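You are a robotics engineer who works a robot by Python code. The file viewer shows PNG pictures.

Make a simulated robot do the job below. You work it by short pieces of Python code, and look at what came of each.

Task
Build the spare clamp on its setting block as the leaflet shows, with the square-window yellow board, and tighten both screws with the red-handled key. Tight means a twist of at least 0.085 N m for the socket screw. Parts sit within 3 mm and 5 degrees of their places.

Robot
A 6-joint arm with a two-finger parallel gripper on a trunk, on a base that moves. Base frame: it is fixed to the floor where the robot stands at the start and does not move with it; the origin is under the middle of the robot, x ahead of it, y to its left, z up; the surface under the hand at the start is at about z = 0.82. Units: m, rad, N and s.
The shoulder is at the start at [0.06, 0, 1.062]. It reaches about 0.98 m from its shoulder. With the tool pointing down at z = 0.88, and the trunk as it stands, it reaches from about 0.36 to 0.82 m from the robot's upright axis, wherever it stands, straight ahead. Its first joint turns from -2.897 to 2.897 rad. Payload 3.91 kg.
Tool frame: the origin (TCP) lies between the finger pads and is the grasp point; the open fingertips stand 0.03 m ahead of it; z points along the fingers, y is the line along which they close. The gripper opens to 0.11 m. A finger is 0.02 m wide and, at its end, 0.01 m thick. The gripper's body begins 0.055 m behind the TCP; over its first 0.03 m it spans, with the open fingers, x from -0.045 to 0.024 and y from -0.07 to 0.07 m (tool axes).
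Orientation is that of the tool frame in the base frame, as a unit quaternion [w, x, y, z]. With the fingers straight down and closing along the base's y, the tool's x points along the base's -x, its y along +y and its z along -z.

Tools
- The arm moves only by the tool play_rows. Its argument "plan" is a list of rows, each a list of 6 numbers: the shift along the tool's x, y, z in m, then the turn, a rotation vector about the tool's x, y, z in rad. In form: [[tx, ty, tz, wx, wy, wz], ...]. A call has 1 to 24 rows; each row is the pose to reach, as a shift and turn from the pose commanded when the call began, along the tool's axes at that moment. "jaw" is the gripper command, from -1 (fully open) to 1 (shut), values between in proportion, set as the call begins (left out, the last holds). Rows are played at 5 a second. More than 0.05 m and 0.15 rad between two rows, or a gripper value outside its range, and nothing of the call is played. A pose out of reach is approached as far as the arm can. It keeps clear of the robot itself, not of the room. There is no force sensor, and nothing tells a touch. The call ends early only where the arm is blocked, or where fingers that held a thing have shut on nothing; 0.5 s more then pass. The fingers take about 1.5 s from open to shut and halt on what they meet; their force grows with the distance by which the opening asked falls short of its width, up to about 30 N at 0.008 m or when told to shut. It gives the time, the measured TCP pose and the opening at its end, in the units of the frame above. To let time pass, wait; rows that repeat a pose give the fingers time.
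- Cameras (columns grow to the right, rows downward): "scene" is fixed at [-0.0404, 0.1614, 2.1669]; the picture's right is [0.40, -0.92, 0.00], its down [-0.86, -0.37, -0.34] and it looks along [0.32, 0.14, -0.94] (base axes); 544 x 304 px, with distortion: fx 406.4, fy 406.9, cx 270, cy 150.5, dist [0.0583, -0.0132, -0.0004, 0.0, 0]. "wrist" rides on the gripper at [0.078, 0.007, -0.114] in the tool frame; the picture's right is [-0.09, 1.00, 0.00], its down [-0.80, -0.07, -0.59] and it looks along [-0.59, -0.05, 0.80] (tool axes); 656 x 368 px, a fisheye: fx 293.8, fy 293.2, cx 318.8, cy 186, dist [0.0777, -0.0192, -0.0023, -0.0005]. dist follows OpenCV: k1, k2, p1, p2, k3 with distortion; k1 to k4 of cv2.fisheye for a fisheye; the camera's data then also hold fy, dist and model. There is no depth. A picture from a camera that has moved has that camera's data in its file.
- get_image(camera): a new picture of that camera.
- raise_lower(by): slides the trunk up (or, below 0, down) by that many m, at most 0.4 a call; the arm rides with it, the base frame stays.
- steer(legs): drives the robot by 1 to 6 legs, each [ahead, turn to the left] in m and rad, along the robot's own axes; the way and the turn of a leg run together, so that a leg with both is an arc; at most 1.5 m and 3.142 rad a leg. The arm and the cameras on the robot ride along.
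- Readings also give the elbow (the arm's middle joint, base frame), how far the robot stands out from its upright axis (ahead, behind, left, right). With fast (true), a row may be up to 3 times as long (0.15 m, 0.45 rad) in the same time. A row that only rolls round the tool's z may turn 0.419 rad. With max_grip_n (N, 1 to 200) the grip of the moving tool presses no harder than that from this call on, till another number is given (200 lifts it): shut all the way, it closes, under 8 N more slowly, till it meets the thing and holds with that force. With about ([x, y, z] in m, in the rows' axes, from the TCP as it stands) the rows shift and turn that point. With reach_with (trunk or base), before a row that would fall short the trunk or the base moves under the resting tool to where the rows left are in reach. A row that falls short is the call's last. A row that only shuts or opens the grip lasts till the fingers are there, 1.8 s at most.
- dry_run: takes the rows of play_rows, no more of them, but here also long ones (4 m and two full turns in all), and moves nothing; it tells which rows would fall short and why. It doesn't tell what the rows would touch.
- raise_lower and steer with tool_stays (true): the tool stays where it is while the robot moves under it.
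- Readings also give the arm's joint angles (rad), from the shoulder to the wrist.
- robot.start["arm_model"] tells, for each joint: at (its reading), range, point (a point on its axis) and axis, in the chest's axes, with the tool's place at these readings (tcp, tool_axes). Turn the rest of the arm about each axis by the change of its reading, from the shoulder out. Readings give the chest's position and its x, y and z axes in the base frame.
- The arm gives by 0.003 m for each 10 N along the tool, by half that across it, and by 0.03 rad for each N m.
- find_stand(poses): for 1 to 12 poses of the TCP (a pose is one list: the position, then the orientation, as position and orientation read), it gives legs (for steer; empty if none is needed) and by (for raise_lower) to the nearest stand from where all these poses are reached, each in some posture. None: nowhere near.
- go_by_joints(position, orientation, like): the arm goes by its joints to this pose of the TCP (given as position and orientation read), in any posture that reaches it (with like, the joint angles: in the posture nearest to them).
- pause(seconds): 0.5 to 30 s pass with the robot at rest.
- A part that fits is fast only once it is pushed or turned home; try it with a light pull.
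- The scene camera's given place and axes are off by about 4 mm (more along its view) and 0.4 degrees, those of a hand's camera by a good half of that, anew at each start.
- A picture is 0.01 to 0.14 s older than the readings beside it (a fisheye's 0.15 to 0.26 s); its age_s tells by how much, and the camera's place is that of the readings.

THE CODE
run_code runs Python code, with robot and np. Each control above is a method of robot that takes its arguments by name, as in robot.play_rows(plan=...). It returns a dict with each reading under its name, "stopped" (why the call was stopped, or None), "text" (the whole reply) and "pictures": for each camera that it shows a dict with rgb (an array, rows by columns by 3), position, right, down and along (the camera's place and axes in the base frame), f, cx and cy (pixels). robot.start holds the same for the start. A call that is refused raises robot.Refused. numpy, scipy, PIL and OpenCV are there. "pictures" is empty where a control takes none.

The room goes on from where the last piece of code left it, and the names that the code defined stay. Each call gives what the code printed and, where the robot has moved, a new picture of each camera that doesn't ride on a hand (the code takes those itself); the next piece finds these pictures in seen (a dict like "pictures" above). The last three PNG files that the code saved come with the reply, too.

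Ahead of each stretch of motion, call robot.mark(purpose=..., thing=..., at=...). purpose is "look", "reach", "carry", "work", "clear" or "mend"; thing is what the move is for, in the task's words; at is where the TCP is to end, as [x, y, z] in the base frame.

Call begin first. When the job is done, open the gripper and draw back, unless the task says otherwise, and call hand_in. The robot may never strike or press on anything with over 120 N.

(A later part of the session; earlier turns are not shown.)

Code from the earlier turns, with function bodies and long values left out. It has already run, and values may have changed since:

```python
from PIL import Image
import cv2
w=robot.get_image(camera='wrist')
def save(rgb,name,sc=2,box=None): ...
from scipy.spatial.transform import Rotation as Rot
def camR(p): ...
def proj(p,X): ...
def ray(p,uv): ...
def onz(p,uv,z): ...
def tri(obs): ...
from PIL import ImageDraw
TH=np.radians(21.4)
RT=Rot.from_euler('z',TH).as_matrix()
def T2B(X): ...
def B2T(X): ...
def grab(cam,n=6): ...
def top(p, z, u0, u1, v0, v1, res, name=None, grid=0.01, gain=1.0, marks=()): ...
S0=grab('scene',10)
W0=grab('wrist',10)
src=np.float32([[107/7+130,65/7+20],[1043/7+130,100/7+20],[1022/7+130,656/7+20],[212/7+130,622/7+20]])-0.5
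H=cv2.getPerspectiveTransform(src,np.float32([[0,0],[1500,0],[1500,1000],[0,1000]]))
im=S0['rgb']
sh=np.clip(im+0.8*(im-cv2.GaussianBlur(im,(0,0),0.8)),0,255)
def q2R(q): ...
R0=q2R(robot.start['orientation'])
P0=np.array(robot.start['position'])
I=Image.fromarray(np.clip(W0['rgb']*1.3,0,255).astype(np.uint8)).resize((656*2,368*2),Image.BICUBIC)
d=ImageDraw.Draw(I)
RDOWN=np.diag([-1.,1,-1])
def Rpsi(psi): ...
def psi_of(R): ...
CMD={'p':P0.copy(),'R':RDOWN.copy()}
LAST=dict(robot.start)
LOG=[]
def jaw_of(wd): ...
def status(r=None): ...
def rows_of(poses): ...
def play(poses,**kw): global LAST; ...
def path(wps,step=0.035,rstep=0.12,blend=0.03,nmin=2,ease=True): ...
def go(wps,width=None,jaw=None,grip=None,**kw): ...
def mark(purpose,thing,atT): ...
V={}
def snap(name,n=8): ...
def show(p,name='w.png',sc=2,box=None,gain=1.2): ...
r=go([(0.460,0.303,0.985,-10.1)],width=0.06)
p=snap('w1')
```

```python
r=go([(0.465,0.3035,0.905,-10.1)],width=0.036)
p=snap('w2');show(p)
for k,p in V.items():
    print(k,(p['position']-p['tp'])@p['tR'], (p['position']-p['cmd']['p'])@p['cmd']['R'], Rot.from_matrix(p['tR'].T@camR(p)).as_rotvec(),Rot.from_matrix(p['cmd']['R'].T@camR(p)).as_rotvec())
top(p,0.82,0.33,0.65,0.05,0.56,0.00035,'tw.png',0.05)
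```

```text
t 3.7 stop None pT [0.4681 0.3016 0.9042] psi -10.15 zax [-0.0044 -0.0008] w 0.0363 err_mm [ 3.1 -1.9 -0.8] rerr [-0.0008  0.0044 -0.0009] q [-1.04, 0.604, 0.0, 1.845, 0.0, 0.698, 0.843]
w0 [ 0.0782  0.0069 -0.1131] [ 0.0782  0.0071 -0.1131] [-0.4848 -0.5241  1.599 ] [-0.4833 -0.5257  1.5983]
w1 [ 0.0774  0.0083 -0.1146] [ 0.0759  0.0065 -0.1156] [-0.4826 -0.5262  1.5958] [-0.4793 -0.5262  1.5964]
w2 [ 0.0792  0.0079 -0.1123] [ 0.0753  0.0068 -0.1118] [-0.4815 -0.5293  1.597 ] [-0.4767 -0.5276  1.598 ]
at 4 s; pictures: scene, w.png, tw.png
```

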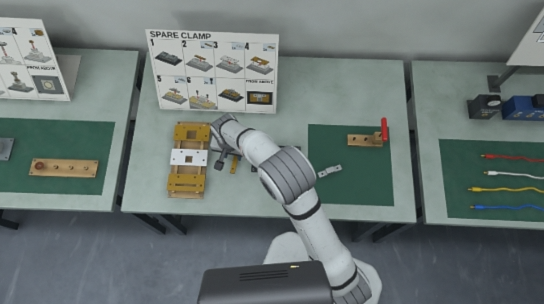

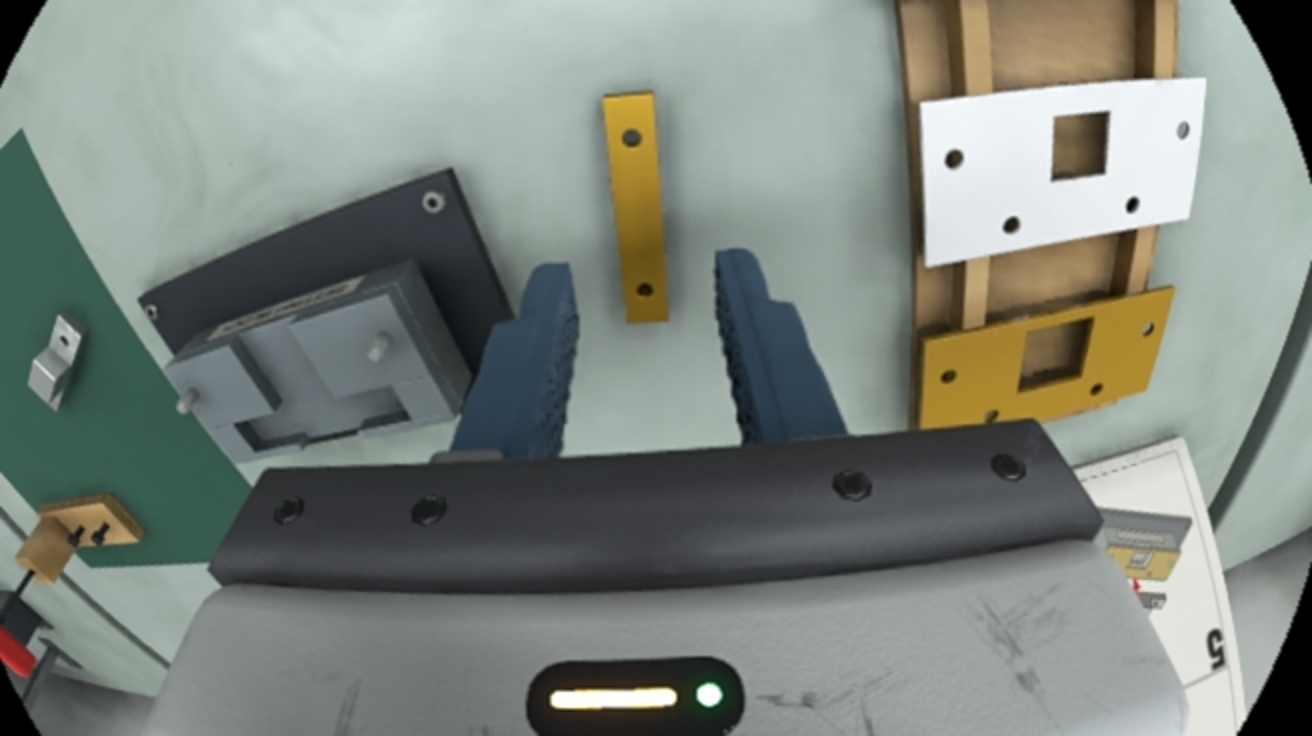

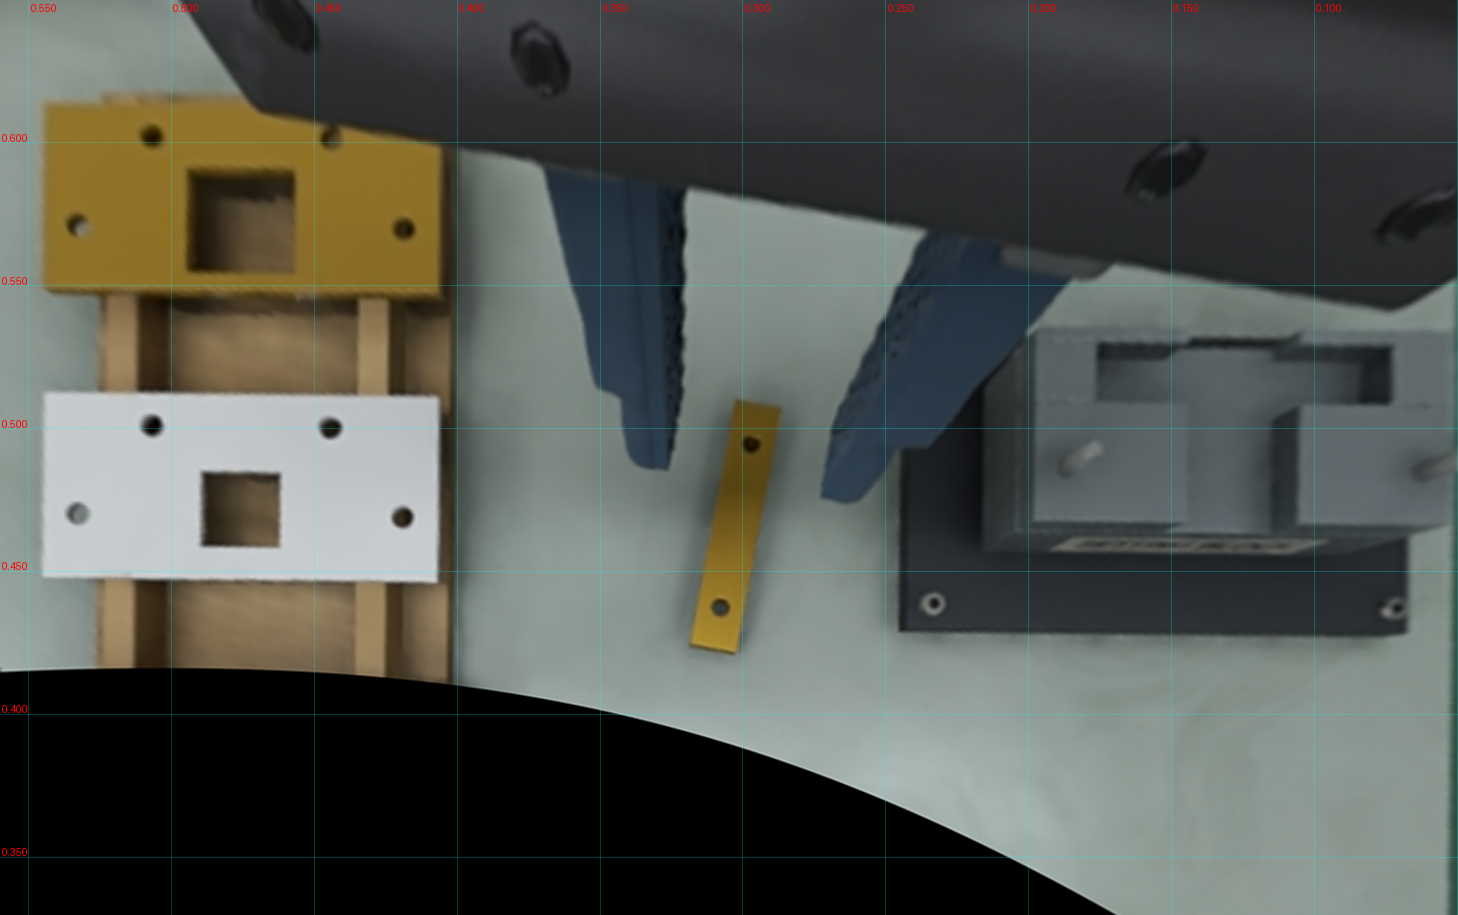

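```python
def crop(p,box,sc,name,gain=1.3,pts=(),lines=(),tick=10,gamma=1.0):
    x0,y0,x1,y1=box
    xs=x0+np.arange(int((x1-x0)*sc))/sc; ys=y0+np.arange(int((y1-y0)*sc))/sc
    X,Y=np.meshgrid(xs.astype(np.float32),ys.astype(np.float32))
    im=cv2.remap(np.asarray(p['rgb'],np.float32),X,Y,cv2.INTER_CUBIC)
    im=255*np.clip(im*gain/255,0,1)**gamma
    I=Image.fromarray(im.astype(np.uint8));d=ImageDraw.Draw(I,'RGBA')
    if tick:
        for x in range(int(np.ceil(x0/tick)*tick),int(x1),tick): d.line([((x-x0)*sc,0),((x-x0)*sc,8)],fill=(255,0,0,255));d.text(((x-x0)*sc+2,8),str(x),fill=(255,0,0,255))
        for y in range(int(np.ceil(y0/tick)*tick),int(y1),tick): d.line([(0,(y-y0)*sc),(8,(y-y0)*sc)],fill=(255,0,0,255));d.text((9,(y-y0)*sc-5),str(y),fill=(255,0,0,255))
    for l in lines:
        d.line([((a-x0)*sc,(b-y0)*sc) for a,b in l],fill=(0,255,255,170))
    for a,b in pts:
        a=(a-x0)*sc;b=(b-y0)*sc; d.ellipse([a-1.5,b-1.5,a+1.5,b+1.5],fill=(255,0,0,255))
    I.save(name)
crop(V['w2'],(60,75,260,245),7,'a.png',1.7)
crop(V['w1'],(110,55,290,195),8,'b.png',1.6)
crop(V['w2'],(260,35,390,175),8,'c.png',1.4)
```

```text
at 4 s; pictures: a.png, b.png, c.png
```

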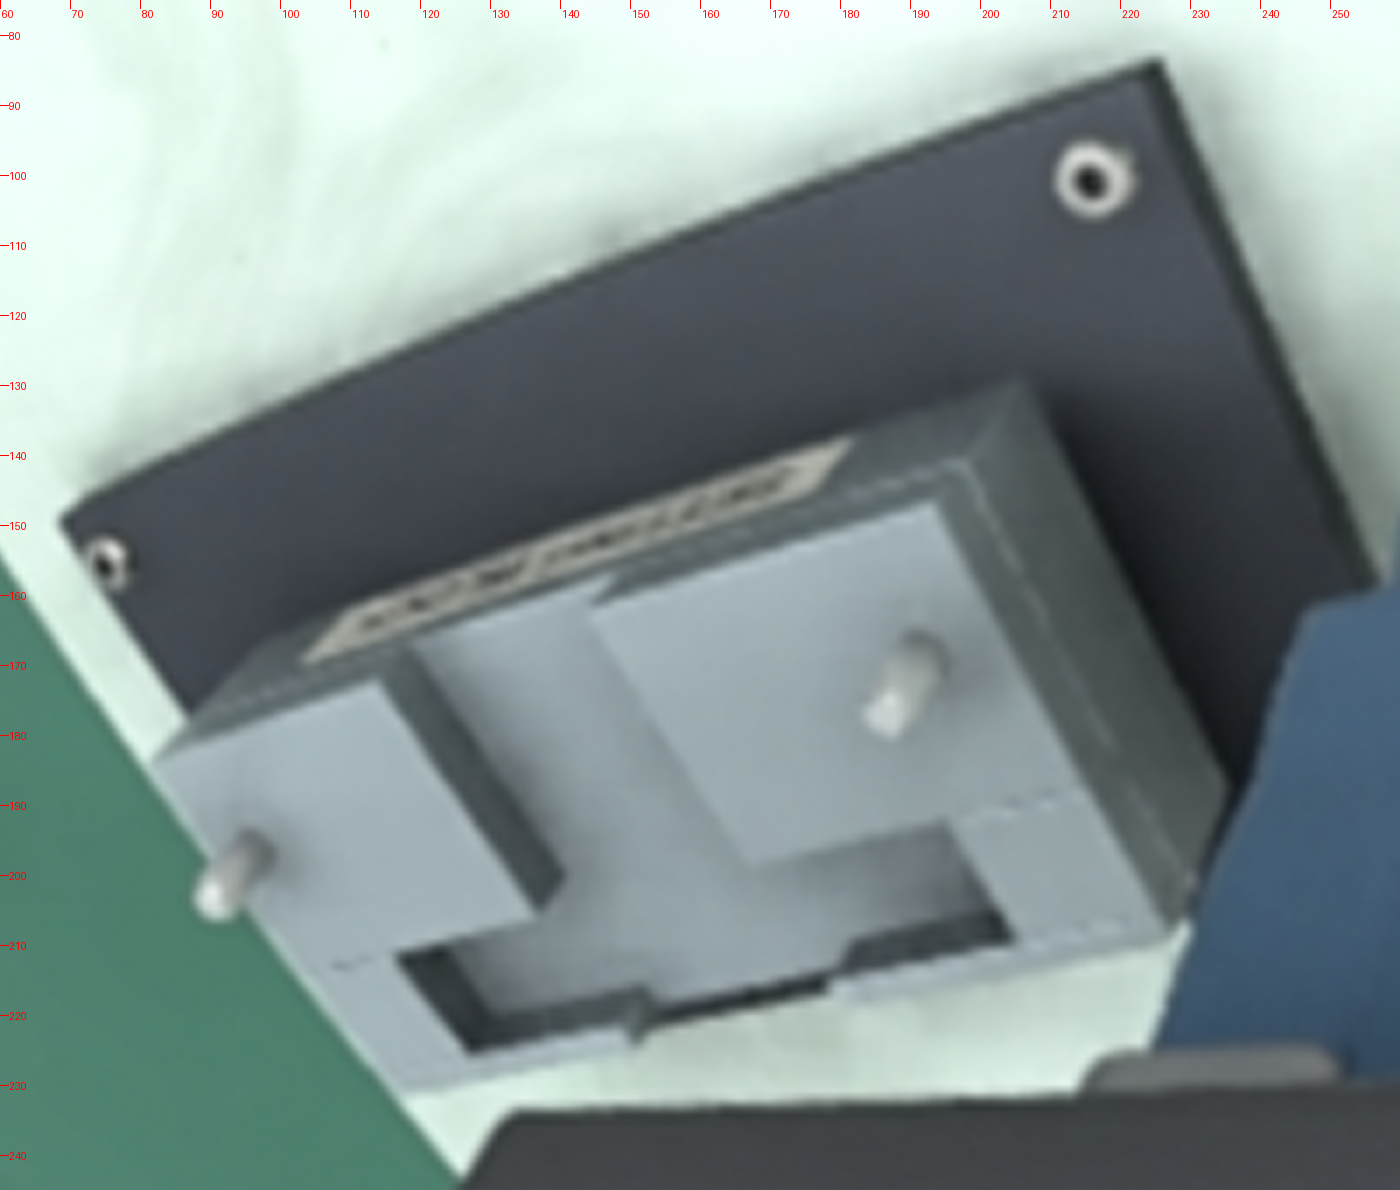

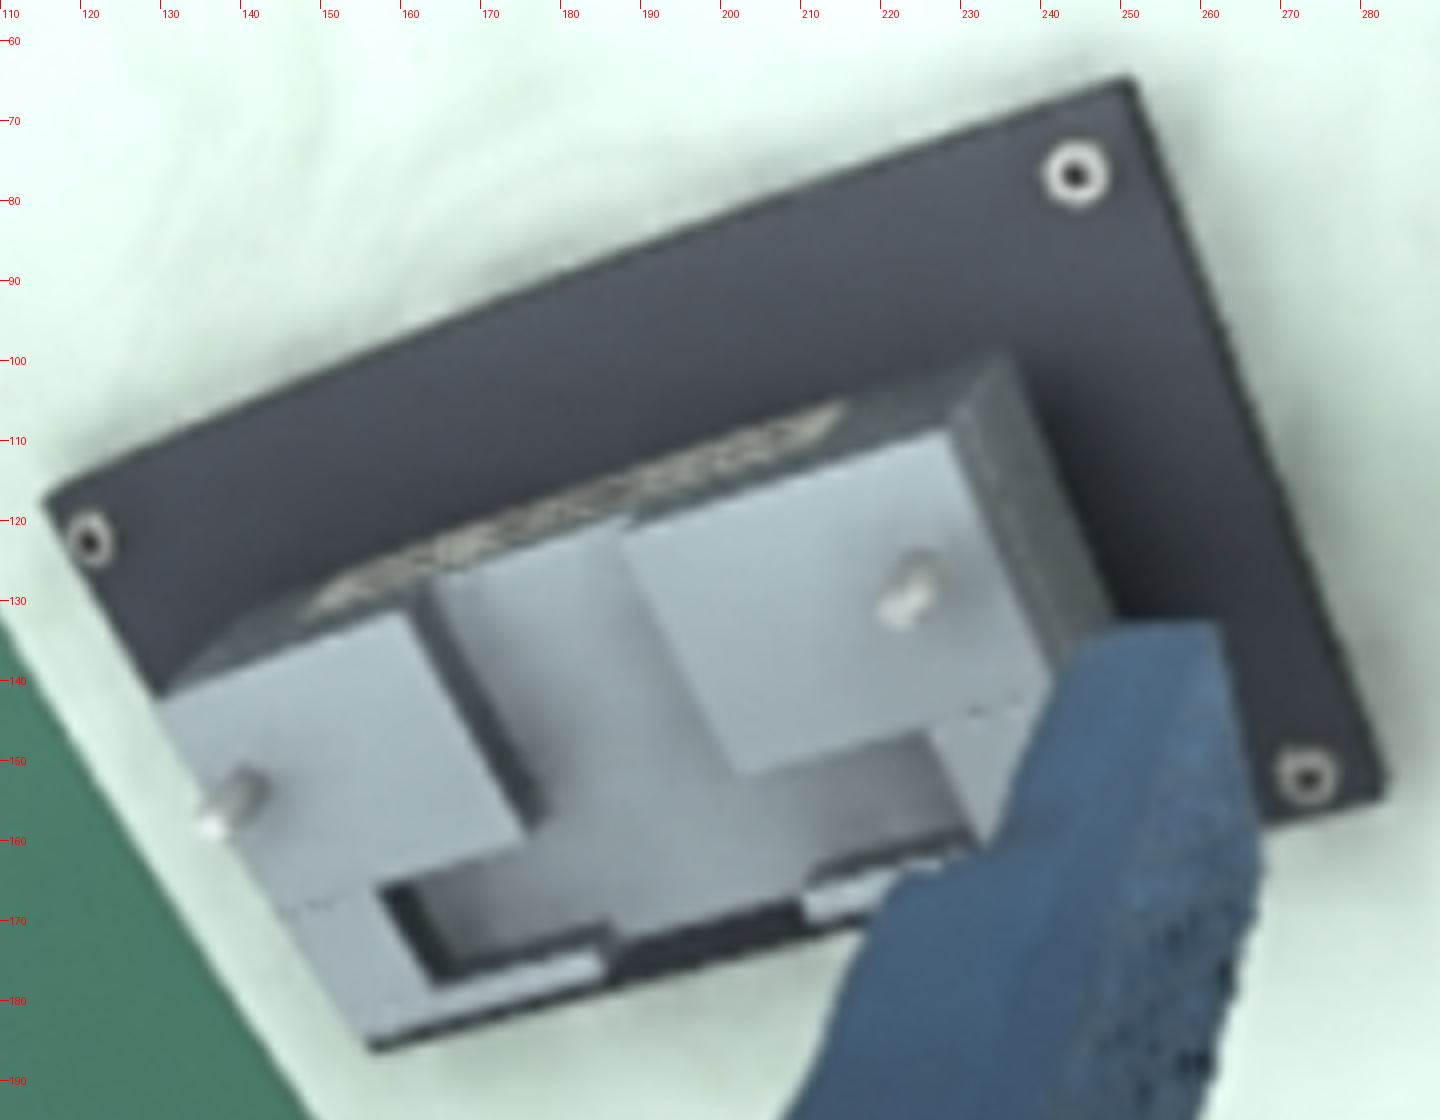

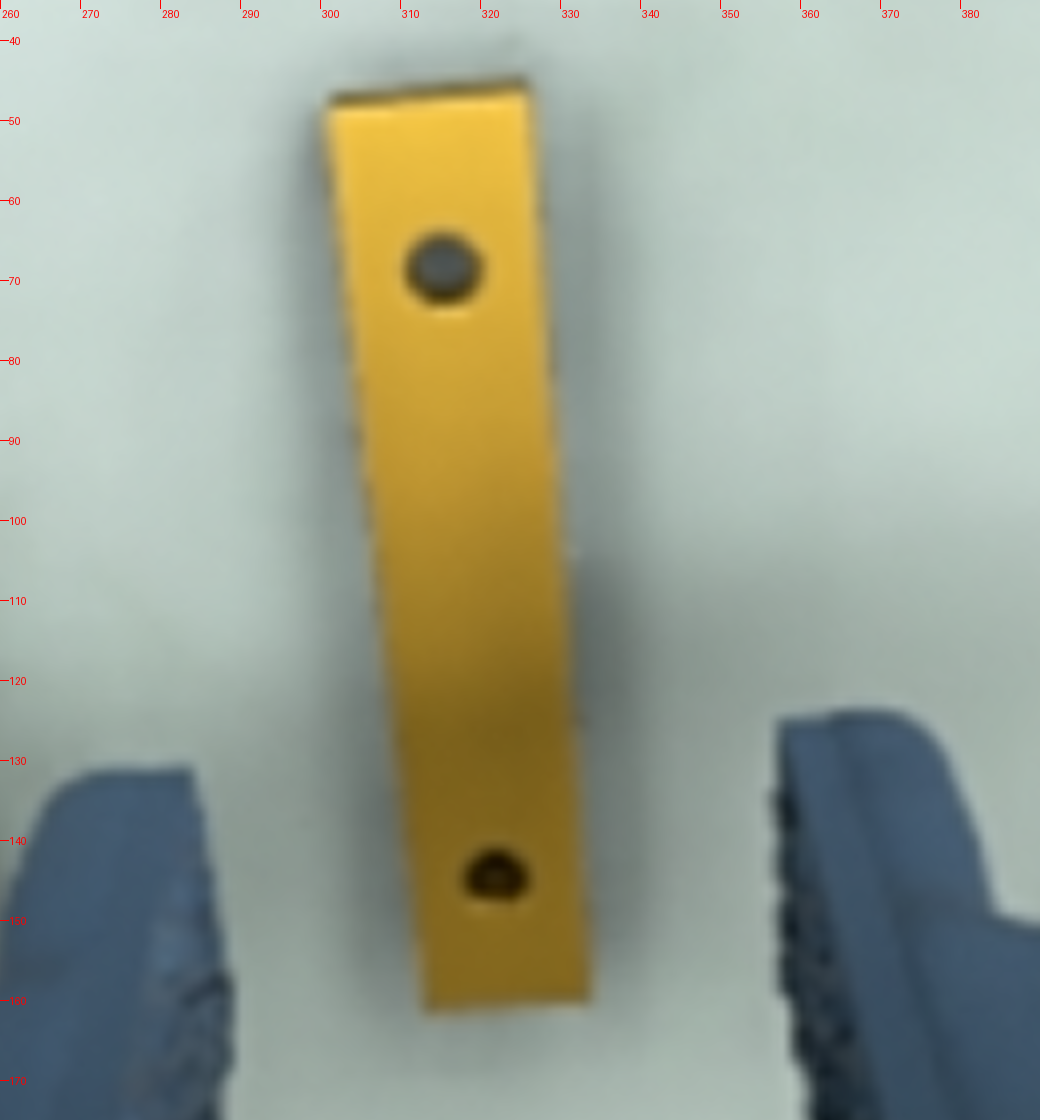

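```python
def c0(x,y): return (235+x/8-0.5,70+y/8-0.5)
def c1(x,y): return (110+x/8,55+y/8)
def c2(x,y): return (60+x/7,75+y/7)
def h(x,y): return (x/2-0.5,y/2-0.5)
def c0b(x,y): return (385+x/7-0.5,y/7-0.5)
PT={'bsNL':[c0(760,313),c1(1076,175),c2(1091,182)],
'bsNR':[c0(124,604),c1(89,541),c2(104,565)],
'bsFL':[c0(920,632),c1(1308,778),None],
'tNL':[c0(724,468),c1(946,430),c2(934,500)],
'tNR':[c0(220,695),c1(155,702),c2(150,764)],
'chNR':[c0(393,620),c1(403,611),c2(379,679)],
'chPR':[c0(472,748),c1(528,843),c2(537,915)],
'pNR':[c0(370,782),c1(376,888),c2(394,957)],
'pFR':[c0(406,842),c1(436,989),c2(469,1056)],
'pFL':[c0(752,700),None,c2(1017,943)],
'pNL':[c0(722,640),c1(925,730),c2(947,820)],
'pinL':[c0(719,570),c1(898,611),c2(884,718)],
'pinR':[c0(283,758),c1(211,825),c2(211,902)],
'barN':[c0(1076,165),h(637.5,107.5),(260+444/8,35+269/8)],
'barF':[c0(1128,410),h(646.5,222.5),(260+497/8,35+876/8)],
'wR':[c0b(346,577),h(874,119.5),h(954,158.5)],
'wL':[c0b(737,430),h(1066.5,94),h(1183,130)],
'wsR':[c0b(465,650),h(924,170),h(1011.5,225)],
'wsL':[c0b(674,570),h(1026.5,153.5),h(1132.5,205)],
'yL':[c0b(797,765),h(1056,258),h(1147.5,329)],
'ysL':[c0b(733,888),h(1015.5,310),h(1096.5,389)],
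}
for k,o in PT.items():
    X,e=tri([(V['w%d'%i],uv) for i,uv in enumerate(o) if uv is not None]);print(k,B2T(X),*e)
```

```text
bsNL [0.4375 0.2364 0.8278] [-0.24  0.34] [ 0.7  -0.98] [-0.26  0.63]
bsNR [0.4358 0.0788 0.8268] [-0.17  0.53] [ 0.79 -1.25] [-0.48  0.58]
bsFL [0.5196 0.2371 0.8343] [0.11 0.66] [-0.01 -1.13]
tNL [0.4558 0.2187 0.8524] [-0.24  0.4 ] [ 0.67 -1.22] [-0.19  0.8 ]
tNR [0.4545 0.098  0.8533] [-0.17  0.37] [ 0.71 -1.08] [-0.42  0.67]
chNR [0.4555 0.1408 0.8523] [-0.33  0.03] [ 0.88 -0.98] [-0.38  1.34]
chPR [0.4904 0.1403 0.8529] [-0.45 -0.13] [ 0.7  -1.07] [0.04 1.79]
pNR [0.4888 0.1161 0.8547] [-0.11  0.68] [ 0.8  -1.57] [-0.56  0.64]
pFR [0.5062 0.1151 0.8542] [-0.15  0.5 ] [ 0.7  -1.39] [-0.41  0.79]
pFL [0.5072 0.2009 0.8533] [-0.01 -0.01] [0.02 0.03]
pNL [0.4908 0.2008 0.8534] [-0.45  0.13] [ 1.01 -1.2 ] [-0.27  1.47]
pinL [0.4703 0.2102 0.8656] [-0.26  0.5 ] [ 0.81 -1.5 ] [-0.28  0.94]
pinR [0.4691 0.107  0.8652] [-0.28  0.49] [ 1.2  -1.49] [-0.77  1.01]
barN [0.4365 0.3084 0.8256] [-0.18  0.11] [ 0.33 -0.49] [0.03 0.49]
barF [0.4938 0.2977 0.8227] [-0.39  0.16] [ 0.51 -0.69] [0.26 0.71]
wR [0.4642 0.4132 0.8324] [ 0.19 -0.1 ] [-0.51 -0.27] [0.18 0.53]
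wL [0.4642 0.5165 0.836 ] [ 0.4  -0.01] [-1.18 -0.42] [0.67 0.44]
wsR [0.4932 0.4363 0.8333] [0.31 0.01] [-0.6  -0.48] [0.09 0.5 ]
wsL [0.4925 0.4925 0.8361] [0.39 0.04] [-1.06 -0.4 ] [0.55 0.3 ]
yL [0.557  0.5163 0.8359] [0.42 0.01] [-1.17 -0.49] [0.61 0.48]
ysL [0.5855 0.4922 0.8362] [0.39 0.33] [-0.76 -1.03] [0.28 0.51]
at 4 s; pictures: none, as the robot has not moved
```

```python
from scipy.optimize import least_squares
from scipy.ndimage import map_coordinates, gaussian_filter1d
# nominal mount (mean of readings)
MP=np.array([0.0781,0.0073,-0.1137]); MR=Rot.from_rotvec([-0.4830,-0.5265,1.5973]).as_matrix()
PAR={};PRI={}
def par(k,v,s): PAR[k]=float(v);PRI[k]=(float(v),s)
for a in 'xyz': par('he_'+a,0,0.0025);par('he_r'+a,0,0.004);par('mn_'+a,0,0.0003);par('mn_r'+a,0,0.0015)
par('eb',0,0.3)
def g3(P,pre): return np.array([P[pre+'x'],P[pre+'y'],P[pre+'z']])
def rv(x): return cv2.Rodrigues(np.asarray(x,float))[0]
def tcp_of(k,P=None):
    P=P or PAR; p=V[k]
    return p['tp']+g3(P,k+'_'), rv(g3(P,k+'_r'))@p['tR']
def cam_of(k,P=None):
    P=P or PAR; p=dict(V[k]); t,R=tcp_of(k,P)
    p['position']=t+R@(MP+g3(P,'he_')); C=R@rv(g3(P,'he_r'))@MR
    p['right'],p['down'],p['along']=C.T; return p
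def addview(k):
    for a in 'xyz': par(k+'_'+a,0,0.0007);par(k+'_r'+a,0,0.0018)
def view_res(k,P):
    t,R=tcp_of(k,P);p=V[k]
    e1=(t+R@(MP+g3(P,'mn_'))-p['position'])/0.0007
    e2=cv2.Rodrigues(R@rv(g3(P,'mn_r'))@MR@camR(p).T)[0].ravel()/0.0018
    return np.r_[e1,e2]
# instances: name -> (model, frame 'T' or 'tool')
INST={}
def addinst(name,model,frame,x,y,z,yaw,s=0.01,stilt=1e-5,rx=0,ry=0):
    INST[name]=(model,frame)
    par(name+'_x',x,s);par(name+'_y',y,s);par(name+'_z',z,s);par(name+'_yaw',np.radians(yaw),0.2);par(name+'_rx',rx,stilt);par(name+'_ry',ry,stilt)
def inst_local(name,P=None):
    P=P or PAR
    return g3(P,name+'_'), rv([P[name+'_rx'],P[name+'_ry'],0])@rv([0,0,P[name+'_yaw']])
def inst_pose(name,k,P=None):
    P=P or PAR; o,R=inst_local(name,P)
    if INST[name][1]=='T': return RT@o,RT@R
    t,Rt=tcp_of(k,P); H=Rt@RDOWN   # hand frame: x=-tool x, y=tool y, z up
    return t+H@o,H@R
def seg(a,b): 
    a=np.array(a,float);b=np.array(b,float); return ('s',a,b)
def circ(c,r): return ('c',np.array(c,float),r)
def ev(e,t,campos=None):
    if e[0]=='s': return e[1]+(e[2]-e[1])*t[:,None]
    if e[0]=='c': return e[1]+e[2]*np.stack([np.cos(2*np.pi*t),np.sin(2*np.pi*t),0*t],-1)
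    if e[0]=='y': # cylinder silhouette a,b,r,side
        X=e[1]+(e[2]-e[1])*t[:,None]; n=np.cross(e[2]-e[1],X-campos); n/=np.linalg.norm(n,axis=1)[:,None]; return X+n*e[3]*e[4]
def rect(pre,x0,x1,y0,y1,z):
    return {pre+'N':seg([x0,y0,z],[x0,y1,z]),pre+'F':seg([x1,y0,z],[x1,y1,z]),pre+'R':seg([x0,y0,z],[x1,y0,z]),pre+'L':seg([x0,y1,z],[x1,y1,z])}
# all models: local x along u (short way), local y long way, origin on screw line at top face
for k,v in dict(B_n=-0.043,B_f=0.0135,B_l=0.0605,B_c=0.0175,B_pw=0.009,B_pl=0.043,B_d=0.008,B_pz=-0.028,B_pn=-0.070,B_pf=0.031,B_pL=0.0875,B_sn=-0.061,B_sf=0.024,B_sl=0.079,B_sz=-0.026,B_sr=0.0016,
   pin_x=-0.0287,pin_y=0.0517,pin_r=0.0024,scr_y=0.028,bd_n=-0.049,bd_f=0.010,bd_l=0.0625,hp_r=0.0033,hs_r=0.0033,ww_c=-0.027,ww=0.012,yw_c=-0.027,yw=0.0165,bar_w=0.008,bar_l=0.0425,bar_r=0.003).items(): par(k,v,0.004)
def m_block(P):
    n,f,l,c,pw,pl,d=[P['B_'+a] for a in('n','f','l','c','pw','pl','d')];E={}
    for s,t in((1,'L'),(-1,'R')):
        E['n'+t]=seg([n,s*c,0],[n,s*l,0]);E['f'+t]=seg([f,s*c,0],[f,s*l,0]);E['e'+t]=seg([n,s*l,0],[f,s*l,0])
        E['c'+t]=seg([n,s*c,0],[-pw,s*c,0]);E['pn'+t]=seg([-pw,s*c,0],[-pw,s*pl,0]);E['pf'+t]=seg([pw,s*c,0],[pw,s*pl,0]);E['pe'+t]=seg([-pw,s*pl,0],[pw,s*pl,0])
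        E['cb'+t]=seg([n,s*c,-d],[-pw,s*c,-d]);E['pfb'+t]=seg([pw,s*c,-d],[pw,s*(pl-0.008),-d])
        E['sN'+t]=circ([P['B_sn'],s*P['B_sl'],P['B_sz']],P['B_sr']);E['sF'+t]=circ([P['B_sf'],s*P['B_sl'],P['B_sz']],P['B_sr'])
        for sd in(1,-1):E['pin'+t+'+-'[sd<0]]=('y',np.array([P['pin_x'],s*P['pin_y'],0.002]),np.array([P['pin_x'],s*P['pin_y'],0.010]),P['pin_r'],sd)
    E.update(rect('P',P['B_pn'],P['B_pf'],-P['B_pL'],P['B_pL'],P['B_pz']))
    E.update(rect('Q',P['B_pn'],P['B_pf'],-P['B_pL'],P['B_pL'],P['tab']-P['blk_z']))
    return E
par('tab',0.82,0.004)
def m_board(P,wk):
    E=rect('o',P['bd_n'],P['bd_f'],-P['bd_l'],P['bd_l'],0);w_=P[wk];c=P[wk+'_c']
    E.update(rect('w',c-w_,c+w_,-w_,w_,0))
    for s,t in((1,'L'),(-1,'R')):
        E['hp'+t]=circ([P['pin_x'],s*P['pin_y'],0],P['hp_r']);E['hs'+t]=circ([0,s*P['scr_y'],0],P['hs_r'])
    return E
def m_bar(P):
    E=rect('o',-P['bar_w'],P['bar_w'],-P['bar_l'],P['bar_l'],0)
    for s,t in((1,'L'),(-1,'R')):E['h'+t]=circ([0,s*P['scr_y'],0],P['bar_r'])
    return E
MOD={'block':m_block,'white':lambda P:m_board(P,'ww'),'yellow':lambda P:m_board(P,'yw'),'bar':m_bar}
addinst('blk','block','T',0.4985,0.1583,0.853,-0.5);addinst('wb','white','T',0.493,0.4645,0.835,0);addinst('yb','yellow','T',0.586,0.4645,0.835,0);addinst('bar','bar','T',0.465,0.303,0.825,-100.4)
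for k in('w0','w1','w2'):addview(k)
def eproj(k,inst,e,t,P=None,cam=None,pose=None):
    cam=cam or cam_of(k,P); o,R=pose or inst_pose(inst,k,P)
    return proj(cam,o+ev(e,t,(cam['position']-o)@R)@R.T)
def gmask(k):
    p=V[k]
    if 'mask' in p: return p['mask']
    im=cv2.GaussianBlur(p['rgb'],(0,0),1.0);m=np.zeros(im.shape[:2],np.uint8)
    cv2.fillPoly(m,[np.int32([[130,233],[300,227],[517,208],[553,258],[545,275],[600,368],[65,368],[103,285]])],1)
    c=dict(p);c['position']=MP+np.array([0,-0.0015,0.002]);c['right'],c['down'],c['along']=MR.T
    for s in(1,-1):
        y0=p['w']/2+0.0008
        for zs,th in(((0.031,0.008),0.012),((0.012,-0.06),0.019)):
            pts=np.array([[x,s*(y0+y),z] for x in(-0.0105,0.0105) for y in(0,th) for z in zs])
            cv2.fillConvexPoly(m,cv2.convexHull(np.int32(np.round(proj(c,pts)))),1)
    p['mask']=cv2.dilate(m,np.ones((7,7),np.uint8));return p['mask']
USE={};OBS={};PTS={}
def measure(k,rng=2.5,thr=4):
    cam=cam_of(k);im=V[k]['rgb'];m=gmask(k);OBS[k]={}
    for inst,names in USE[k].items():
        E=MOD[INST[inst][0]](PAR);pose=inst_pose(inst,k);OBS[k][inst]=[]
        for nm in (names.split() if names!='*' else E):
            a,b=0,1
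            if ':' in nm: nm,a,b=nm.split(':');a=float(a);b=float(b)
            e=E[nm];uv=eproj(k,inst,e,np.linspace(a,b,20),cam=cam,pose=pose);L=np.linalg.norm(np.diff(uv,axis=0),axis=1).sum()
            if L>3000 or L<4: continue
            if e[0]=='c': n=int(np.clip(L/2,6,14));t=a+(b-a)*(np.arange(n)+.5)/n
            else: mg=min(0.3,2.5/L)*(b-a);t=np.linspace(a+mg,b-mg,int(np.clip(L/4,2,14)))
            u=eproj(k,inst,e,t,cam=cam,pose=pose);d=eproj(k,inst,e,t+1e-4,cam=cam,pose=pose)-u;d/=np.linalg.norm(d,axis=1)[:,None];nr=np.c_[-d[:,1],d[:,0]]
            rg=min(rng,max(1.2,L/8)) if e[0]=='c' else rng
            ss=np.arange(-rg-1,rg+1.001,0.1);Q=u[:,None,:]+nr[:,None,:]*ss[None,:,None]
            pr=np.stack([map_coordinates(im[...,c],[Q[...,1],Q[...,0]],order=1,mode='nearest') for c in range(3)],-1)
            g=gaussian_filter1d(pr,5,axis=1,order=1,mode='nearest')*10;gl=g@np.array([.3,.55,.15]);G=np.sqrt(gl**2+0.3*((g-gl[...,None])**2).mean(-1))
            T=[];M=[];N=[];S=[]
            for i in range(len(t)):
                x,y=np.int32(np.round(u[i]))
                if not(3<x<652 and 3<y<364) or m[y,x]:continue
                j=10+np.argmax(G[i,10:-10])
                if j in(10,len(ss)-11) or G[i,j]<thr:continue
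                T.append(t[i]);M.append(Q[i,j]);N.append(nr[i]*np.sign(gl[i,j]))
            if T:OBS[k][inst].append((nm,np.array(T),np.array(M),np.array(N)))
def img_res(k,P):
    cam=cam_of(k,P);X=[];M=[];N=[]
    for inst,L in OBS.get(k,{}).items():
        E=MOD[INST[inst][0]](P);o,R=inst_pose(inst,k,P);cl=(cam['position']-o)@R
        for nm,t,m_,n_ in L: X.append(o+ev(E[nm],t,cl)@R.T);M.append(m_);N.append(n_)
    out=[]
    if X: out.append(((proj(cam,np.vstack(X))-np.vstack(M))*np.vstack(N)).sum(1)-P['eb'])
    for inst,fn,uv,wt in PTS.get(k,[]):
        o,R=inst_pose(inst,k,P);out.append((proj(cam,o+R@np.array(fn(P),float))-uv)*wt)
    return np.concatenate(out) if out else np.zeros(0)
EXTRA=[];COV={}
def solve(views,free=None,it=4,sig=0.35):
    allv=list(V)
    if free is None: free=[n for n in PAR if PRI[n][1]>2e-5 and not any(n.startswith(v+'_') for v in allv if v not in views)]
    own={n:next((v for v in allv if n.startswith(v+'_')),None) for n in free}
    oin={n:next((v for v in INST if n.startswith(v+'_')),None) for n in free}
    for _ in range(it):
        H=np.diag([1/PRI[n][1]**2 for n in free]);g=np.array([(PAR[n]-PRI[n][0])/PRI[n][1]**2 for n in free])
        blocks=[(k,lambda P,k=k:np.r_[view_res(k,P),img_res(k,P)/sig]) for k in views]+([(None,lambda P:np.array([f(P) for f in EXTRA]))] if EXTRA else [])
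        for k,f in blocks:
            r0=f(PAR);wt=np.ones(len(r0))
            if k: wt[6:]=1/(1+(r0[6:]/1.2)**2)
            J=np.zeros((len(r0),len(free)))
            used=set(OBS.get(k,{}))|{a[0] for a in PTS.get(k,[])}
            for j,n in enumerate(free):
                if k and ((own[n] and own[n]!=k) or (oin[n] and oin[n] not in used)):continue
                P=dict(PAR);P[n]+=2e-5;J[:,j]=(f(P)-r0)/2e-5
            H+=J.T@(J*wt[:,None]);g+=J.T@(r0*wt)
        dx=-np.linalg.solve(H,g)
        for n,d in zip(free,dx):PAR[n]+=d
    COV.update(zip(free,np.sqrt(np.diag(np.linalg.inv(H)))))
    return {k:(len(r),round(float(1.48*np.median(np.abs(r))),2)) for k in views for r in [img_res(k,PAR)] if len(r)}
def overlay(k,box,sc,name,gain=1.3,allE=(),gamma=1.0):
    L=[];pts=[]
    for inst,names in list(USE.get(k,{}).items())+[(a,'*') for a in allE]:
        E=MOD[INST[inst][0]](PAR)
        for nm in (names.split() if names!='*' else E):
            a,b=0,1
            if ':' in nm: nm,a,b=nm.split(':');a=float(a);b=float(b)
            L.append(eproj(k,inst,E[nm],np.linspace(a,b,30)))
        for o in OBS.get(k,{}).get(inst,[]):pts+=list(o[2])
    crop(V[k],box,sc,name,gain,pts,L,tick=10 if sc>3 else 50,gamma=gamma)
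def rep(*pre):
    print('  '.join('%s %.2f(%.2f)'%(n,PAR[n]*f,COV.get(n,0)*f) for n in PAR if n.startswith(pre) and PRI[n][1]>2e-5 for f in [57.296 if n.endswith('yaw') else 1 if n=='eb' else 1000]))
bl='nL nR eL cR cbR peR pfR pfL pfbR sNL sNR QN QL'
USE['w0']={'blk':'nL nR eL eR peR sNL sNR sFL QN QL PR','wb':'*','yb':'oF oL hpL hsL hsR wN wR','bar':'oN oF oL hL hR'}
USE['w1']={'blk':bl+' sFL PF PR:0:0.3','wb':'*','yb':'oF oL hpL hpR hsL hsR wN wR','bar':'*'}
USE['w2']={'blk':bl+' PR:0.15:0.3 eR:0:0.2 eR:0.5:1','wb':'*','yb':'oF oL hpL hpR hsL wN wR','bar':'*'}
for rg in(3,2,1.3):
    for k in USE:measure(k,rg)
    print(solve(list(USE)))
rep('he_','mn_','eb','tab');rep('B_','pin','scr','bd_','hp','hs','ww','yw','bar');rep('blk','wb','yb');rep('w0','w1','w2')
overlay('w2',(60,30,350,245),5,'a.png',1.4);overlay('w2',(440,25,620,220),6,'b.png',1.1);overlay('w1',(100,10,560,200),3.4,'c.png',1.2)
```

```text
{'w0': (219, 0.21), 'w1': (322, 0.18), 'w2': (355, 0.21)}
{'w0': (225, 0.18), 'w1': (327, 0.18), 'w2': (359, 0.18)}
{'w0': (220, 0.17), 'w1': (330, 0.17), 'w2': (362, 0.17)}
he_x -0.42(2.06)  he_rx 1.60(1.65)  mn_x 0.04(0.27)  mn_rx -0.10(1.04)  he_y 0.57(2.07)  he_ry 0.53(1.78)  mn_y 0.08(0.27)  mn_ry 0.04(1.04)  he_z 0.27(1.98)  he_rz 0.21(3.59)  mn_z 0.07(0.27)  mn_rz -0.06(1.05)  eb 0.03(0.03)  tab 818.87(2.08)
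B_n -43.61(1.62)  B_f 13.51(4.00)  B_l 61.01(0.19)  B_c 15.66(0.16)  B_pw 8.47(1.62)  B_pl 42.58(0.25)  B_d 7.68(0.16)  B_pz -29.02(0.35)  B_pn -69.33(1.63)  B_pf 31.09(1.64)  B_pL 85.58(0.30)  B_sn -60.86(1.62)  B_sf 24.18(1.65)  B_sl 79.93(0.25)  B_sz -27.99(0.30)  B_sr 1.58(0.09)  pin_x -28.30(0.12)  pin_y 51.78(0.16)  pin_r 2.40(4.00)  scr_y 28.41(0.10)  bd_n -48.69(0.17)  bd_f 10.46(0.10)  bd_l 63.03(0.19)  hp_r 3.27(0.05)  hs_r 3.19(0.06)  ww_c -26.30(0.13)  ww 12.24(0.07)  yw_c -25.85(0.21)  yw 17.17(0.15)  bar_w 7.94(0.05)  bar_l 42.40(0.17)  bar_r 2.95(0.05)  bar_x 464.84(2.16)  bar_y 302.70(2.13)  bar_z 826.04(2.10)  bar_yaw -100.52(0.23)
blk_x 498.33(2.79)  blk_y 158.04(2.27)  blk_z 855.31(2.03)  blk_yaw -0.55(0.22)  wb_x 491.44(2.11)  wb_y 461.93(2.08)  wb_z 838.52(2.07)  wb_yaw -0.60(0.22)  yb_x 582.91(2.20)  yb_y 461.22(2.16)  yb_z 839.20(2.09)  yb_yaw -0.62(0.25)
w0_x 0.01(0.46)  w0_rx 2.42(1.10)  w0_y -0.19(0.45)  w0_ry -0.19(1.17)  w0_z 0.23(0.49)  w0_rz -1.00(0.97)  w1_x 0.50(0.36)  w1_rx -0.62(0.98)  w1_y 1.00(0.36)  w1_ry 0.16(1.13)  w1_z -1.03(0.34)  w1_rz 0.60(0.94)  w2_x -0.79(0.38)  w2_rx -2.30(1.04)  w2_y -0.38(0.38)  w2_ry -0.72(1.12)  w2_z 0.38(0.41)  w2_rz 0.22(0.94)
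at 4 s; pictures: a.png, b.png, c.png
```

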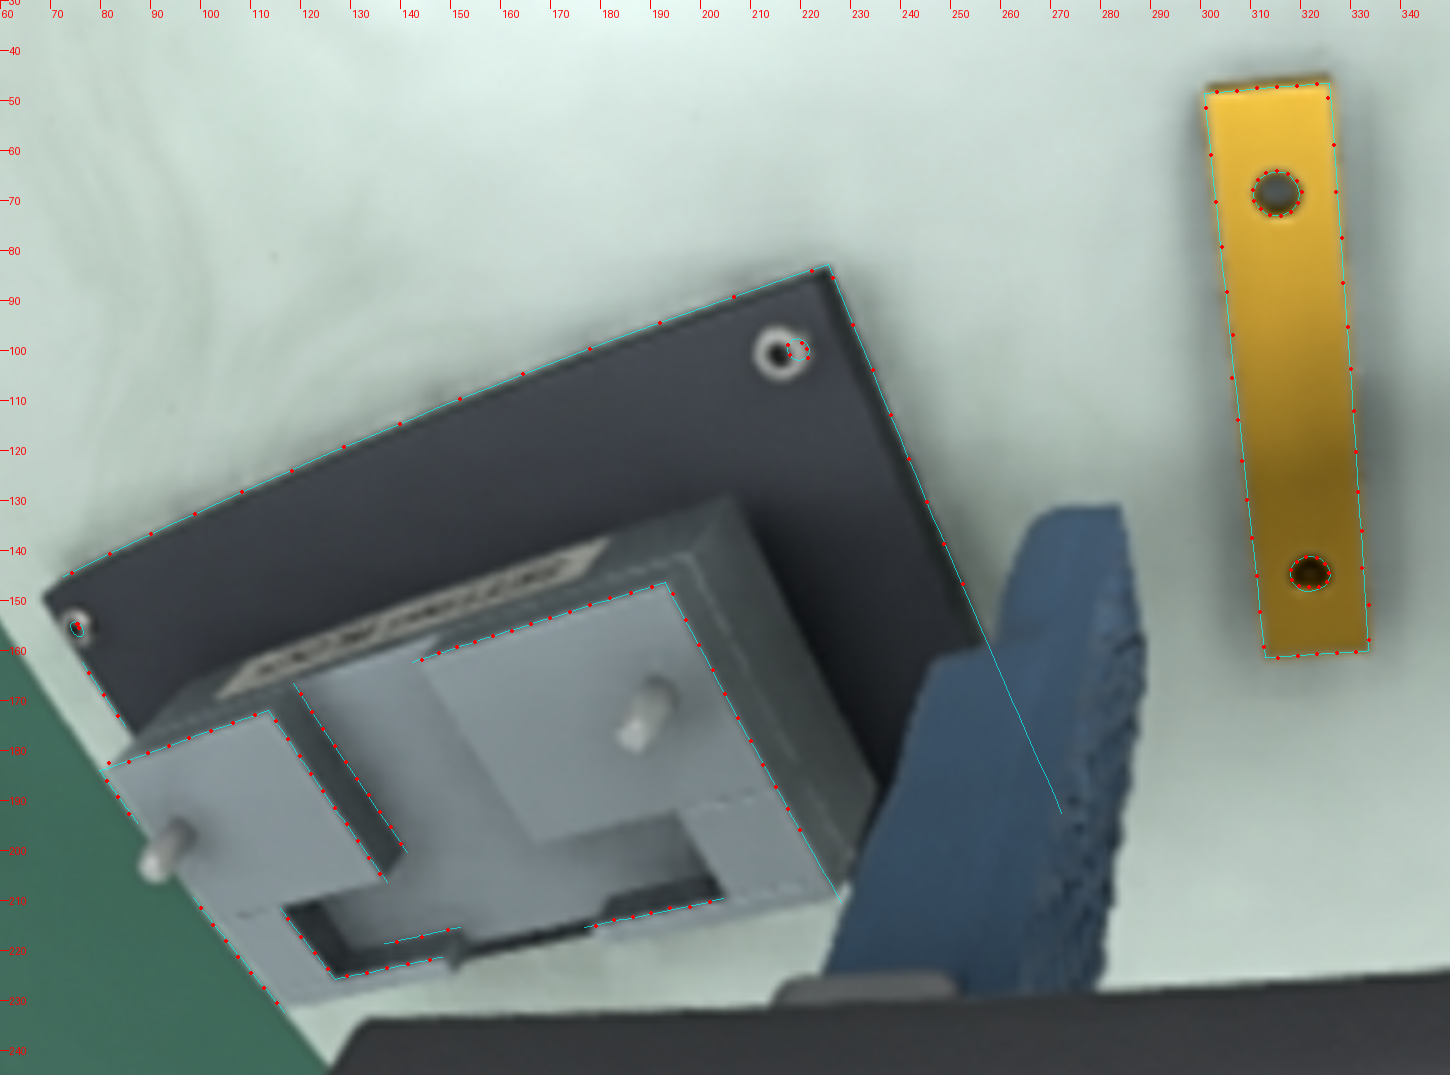

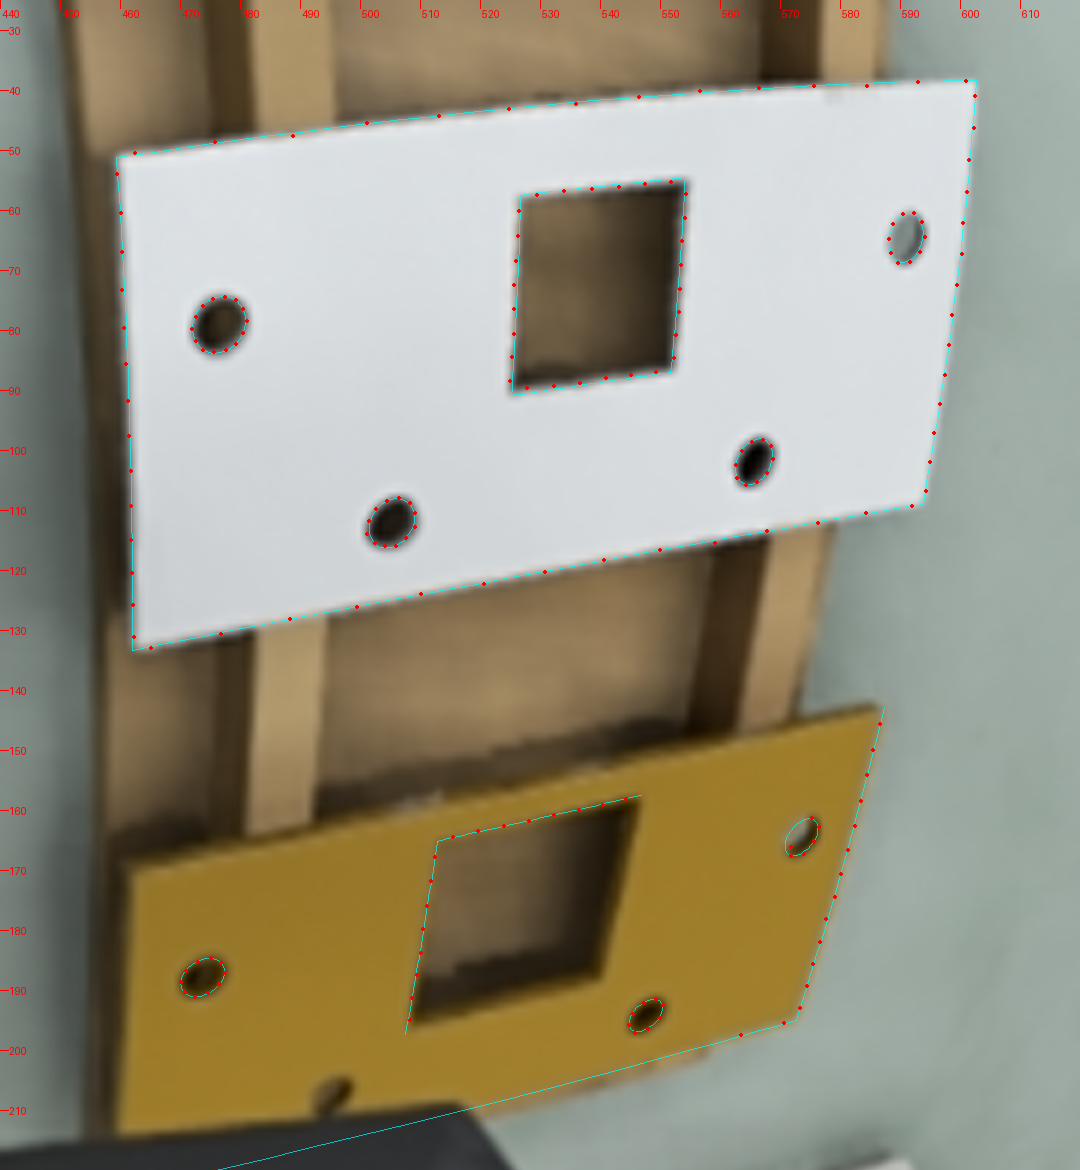

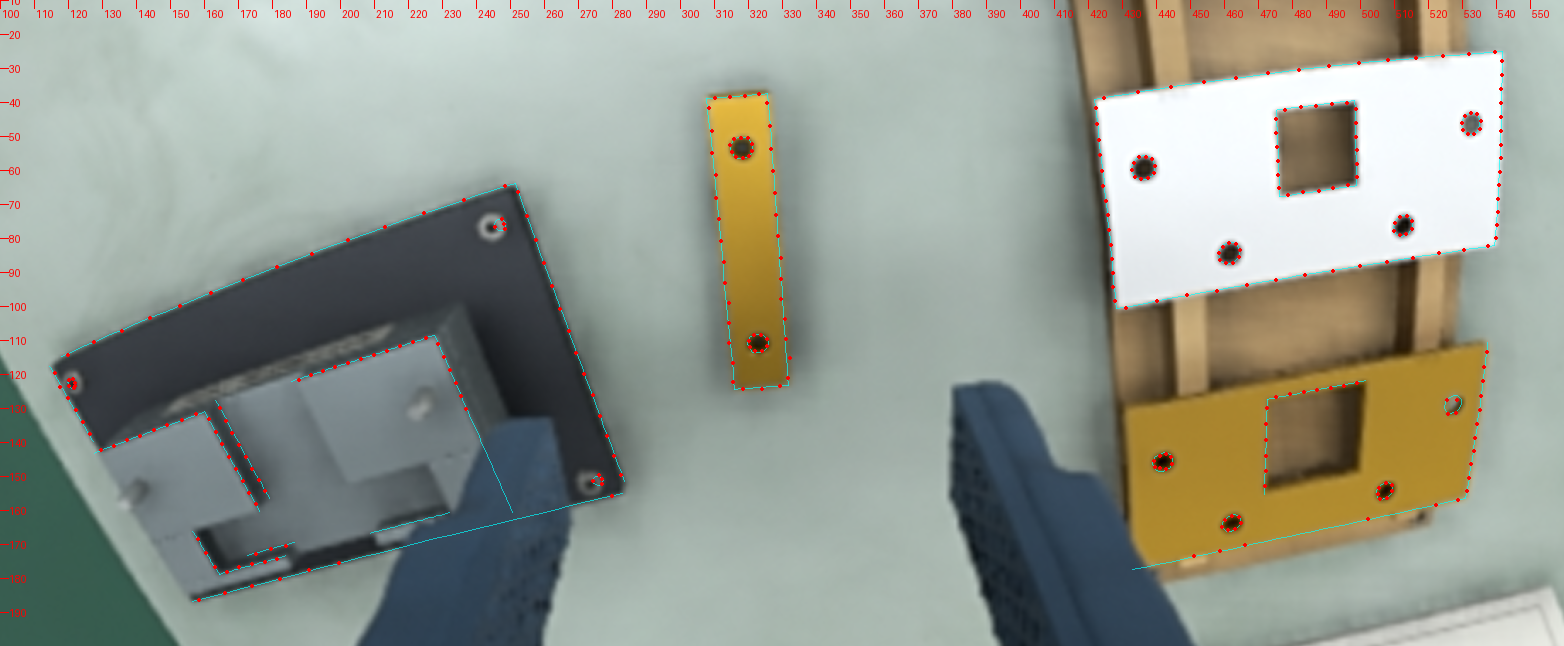

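```python
def darkc(k,uv,r=3.0,search=3):
    g=V[k]['rgb']@np.array([.3,.55,.15],np.float32)
    d=cv2.GaussianBlur(g,(0,0),r*0.35)-cv2.GaussianBlur(g,(0,0),r*0.6)
    xs=np.arange(-search,search+.01,0.1);X,Y=np.meshgrid(uv[0]+xs,uv[1]+xs)
    v=map_coordinates(d,[Y,X],order=3);i=np.unravel_index(np.argmin(v),v.shape);return np.array([X[i],Y[i]])
BS={'bsNL':lambda P:[P['B_sn'],P['B_sl'],P['B_sz']],'bsNR':lambda P:[P['B_sn'],-P['B_sl'],P['B_sz']],'bsFL':lambda P:[P['B_sf'],P['B_sl'],P['B_sz']],'bsFR':lambda P:[P['B_sf'],-P['B_sl'],P['B_sz']]}
par('pin_h',0.012,0.003)
for i in range(3):
    k='w%d'%i;PTS[k]=[]
    USE[k]['blk']=' '.join(a for a in USE[k]['blk'].split() if a[0]!='s')
    for n in('bsNL','bsNR','bsFL'):
        if PT[n][i] is not None: PTS[k].append(('blk',BS[n],darkc(k,PT[n][i],search=1),1.5))
    PTS[k].append(('blk',lambda P:[P['pin_x'],P['pin_y'],P['pin_h']],np.array(PT['pinL'][i]),0.6))
    PTS[k].append(('blk',lambda P:[P['pin_x'],-P['pin_y'],P['pin_h']],np.array(PT['pinR'][i]),0.6))
    if i: USE[k]['blk']+=' pnR:0.3:1 pnL:0.3:1'
par('fg_w',0.0095,0.001);par('fg_g',0.001,0.0015);par('fg_z',0.03,0.0003)
def toolcam(P):
    c=dict(V['w0']);c['position']=MP+g3(P,'he_');c['right'],c['down'],c['along']=(rv(g3(P,'he_r'))@MR).T;return c
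FING=[(0.1103,1,-1,(218.5,138.0),0.5),(0.1103,1,1,(426.3,121),0.5),(0.1103,-1,-1,(226.9,167),0.8),(0.1103,-1,1,(423.2,152),0.8),(0.0606,1,-1,(262.2,132.7),0.5),(0.0606,1,1,(380.2,123.3),0.5),(0.0363,1,-1,(284,131),0.5),(0.0363,1,1,(357.2,124.8),0.5)]
EXTRA[:]=[(lambda P,f=f,j=j:(proj(toolcam(P),[f[1]*P['fg_w'],f[2]*(f[0]/2+P['fg_g']),P['fg_z']])[j]-f[3][j])/f[4]) for f in FING for j in(0,1)]
PAR['B_sl']=0.078;PAR['B_sz']=-0.025
for rg in(2,1.3):
    for k in USE:measure(k,rg)
    print(solve(list(USE),it=6))
rep('he_','mn_','eb','tab','fg');rep('B_','pin','scr','bd_','hp','hs','ww','yw','bar');rep('blk','wb','yb')
print(np.round([f(PAR) for f in EXTRA],1))
def where(k):
    t,R=tcp_of(k);c=V[k]['cmd']
    print(k,'tcp',np.round(B2T(t)*1000,2),'psi %.2f'%psi_of(R),'tip',np.round(B2T(t+0.03*R[:,2])*1000,2),'err',np.round(B2T(t-c['p'])*1000,2),'rerr',np.round(1000*B2T(Rot.from_matrix(R@c['R'].T).as_rotvec()),1))
for k in USE:where(k)
overlay('w2',(60,30,350,245),5,'a.png',1.4,allE=['blk'])
crop(V['w1'],(230,110,410,190),8,'b.png',1.4,pts=[f[3] for f in FING])
```

```text
{'w0': (227, 0.19), 'w1': (335, 0.18), 'w2': (370, 0.19)}
{'w0': (223, 0.17), 'w1': (333, 0.16), 'w2': (370, 0.17)}
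he_x -2.62(0.53)  he_rx 1.02(1.46)  mn_x 0.03(0.27)  mn_rx -0.03(1.04)  he_y -2.28(0.30)  he_ry 0.21(1.71)  mn_y 0.07(0.27)  mn_ry 0.04(1.04)  he_z 2.95(0.87)  he_rz 2.01(2.14)  mn_z 0.08(0.27)  mn_rz -0.02(1.05)  eb 0.03(0.03)  tab 815.91(1.29)  fg_w 9.63(0.20)  fg_g 1.21(0.24)  fg_z 29.94(0.30)
B_n -43.37(0.14)  B_f 13.51(4.00)  B_l 61.08(0.18)  B_c 15.66(0.15)  B_pw 8.76(0.07)  B_pl 42.57(0.24)  B_d 7.67(0.16)  B_pz -29.18(0.35)  B_pn -69.11(0.24)  B_pf 31.45(0.29)  B_pL 85.70(0.29)  B_sn -61.34(0.21)  B_sf 23.88(0.33)  B_sl 78.13(0.23)  B_sz -25.34(0.25)  B_sr 1.60(4.00)  pin_x -28.28(0.12)  pin_y 51.80(0.15)  pin_r 2.40(4.00)  scr_y 28.42(0.09)  bd_n -48.68(0.16)  bd_f 10.50(0.10)  bd_l 63.07(0.18)  hp_r 3.27(0.05)  hs_r 3.20(0.06)  ww_c -26.29(0.13)  ww 12.23(0.07)  yw_c -25.81(0.21)  yw 17.21(0.15)  bar_w 7.94(0.05)  bar_l 42.43(0.17)  bar_r 2.93(0.05)  bar_x 466.49(0.68)  bar_y 299.41(0.43)  bar_z 823.27(1.27)  bar_yaw -100.62(0.15)  pin_h 10.66(0.40)
blk_x 499.50(0.79)  blk_y 154.49(0.59)  blk_z 852.40(1.14)  blk_yaw -0.64(0.14)  wb_x 493.31(0.78)  wb_y 458.62(0.58)  wb_z 835.94(1.19)  wb_yaw -0.71(0.14)  yb_x 584.83(0.95)  yb_y 457.76(0.67)  yb_z 836.62(1.23)  yb_yaw -0.77(0.17)
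[-0.1 -0.5 -0.9  0.1  0.4 -0.1 -0.8  0.  -0.6  0.6  0.5  0.2  0.4 -0.4  0.7  0.1]
w0 tcp [ 337.17  266.18 1175.77] psi -21.45 tip [ 337.19  266.2  1145.77] err [0.11 0.02 0.27] rerr [ 0.5 -0.6 -0.9]
w1 tcp [461.5  301.36 984.81] psi -10.11 tip [461.41 301.3  954.81] err [ 1.5  -1.64 -0.19] rerr [-1.9  3.  -0.2]
w2 tcp [467.16 301.48 904.59] psi -10.13 tip [467.02 301.38 874.59] err [ 2.16 -2.02 -0.41] rerr [-3.3  4.6 -0.6]
at 4 s; pictures: a.png, b.png
```

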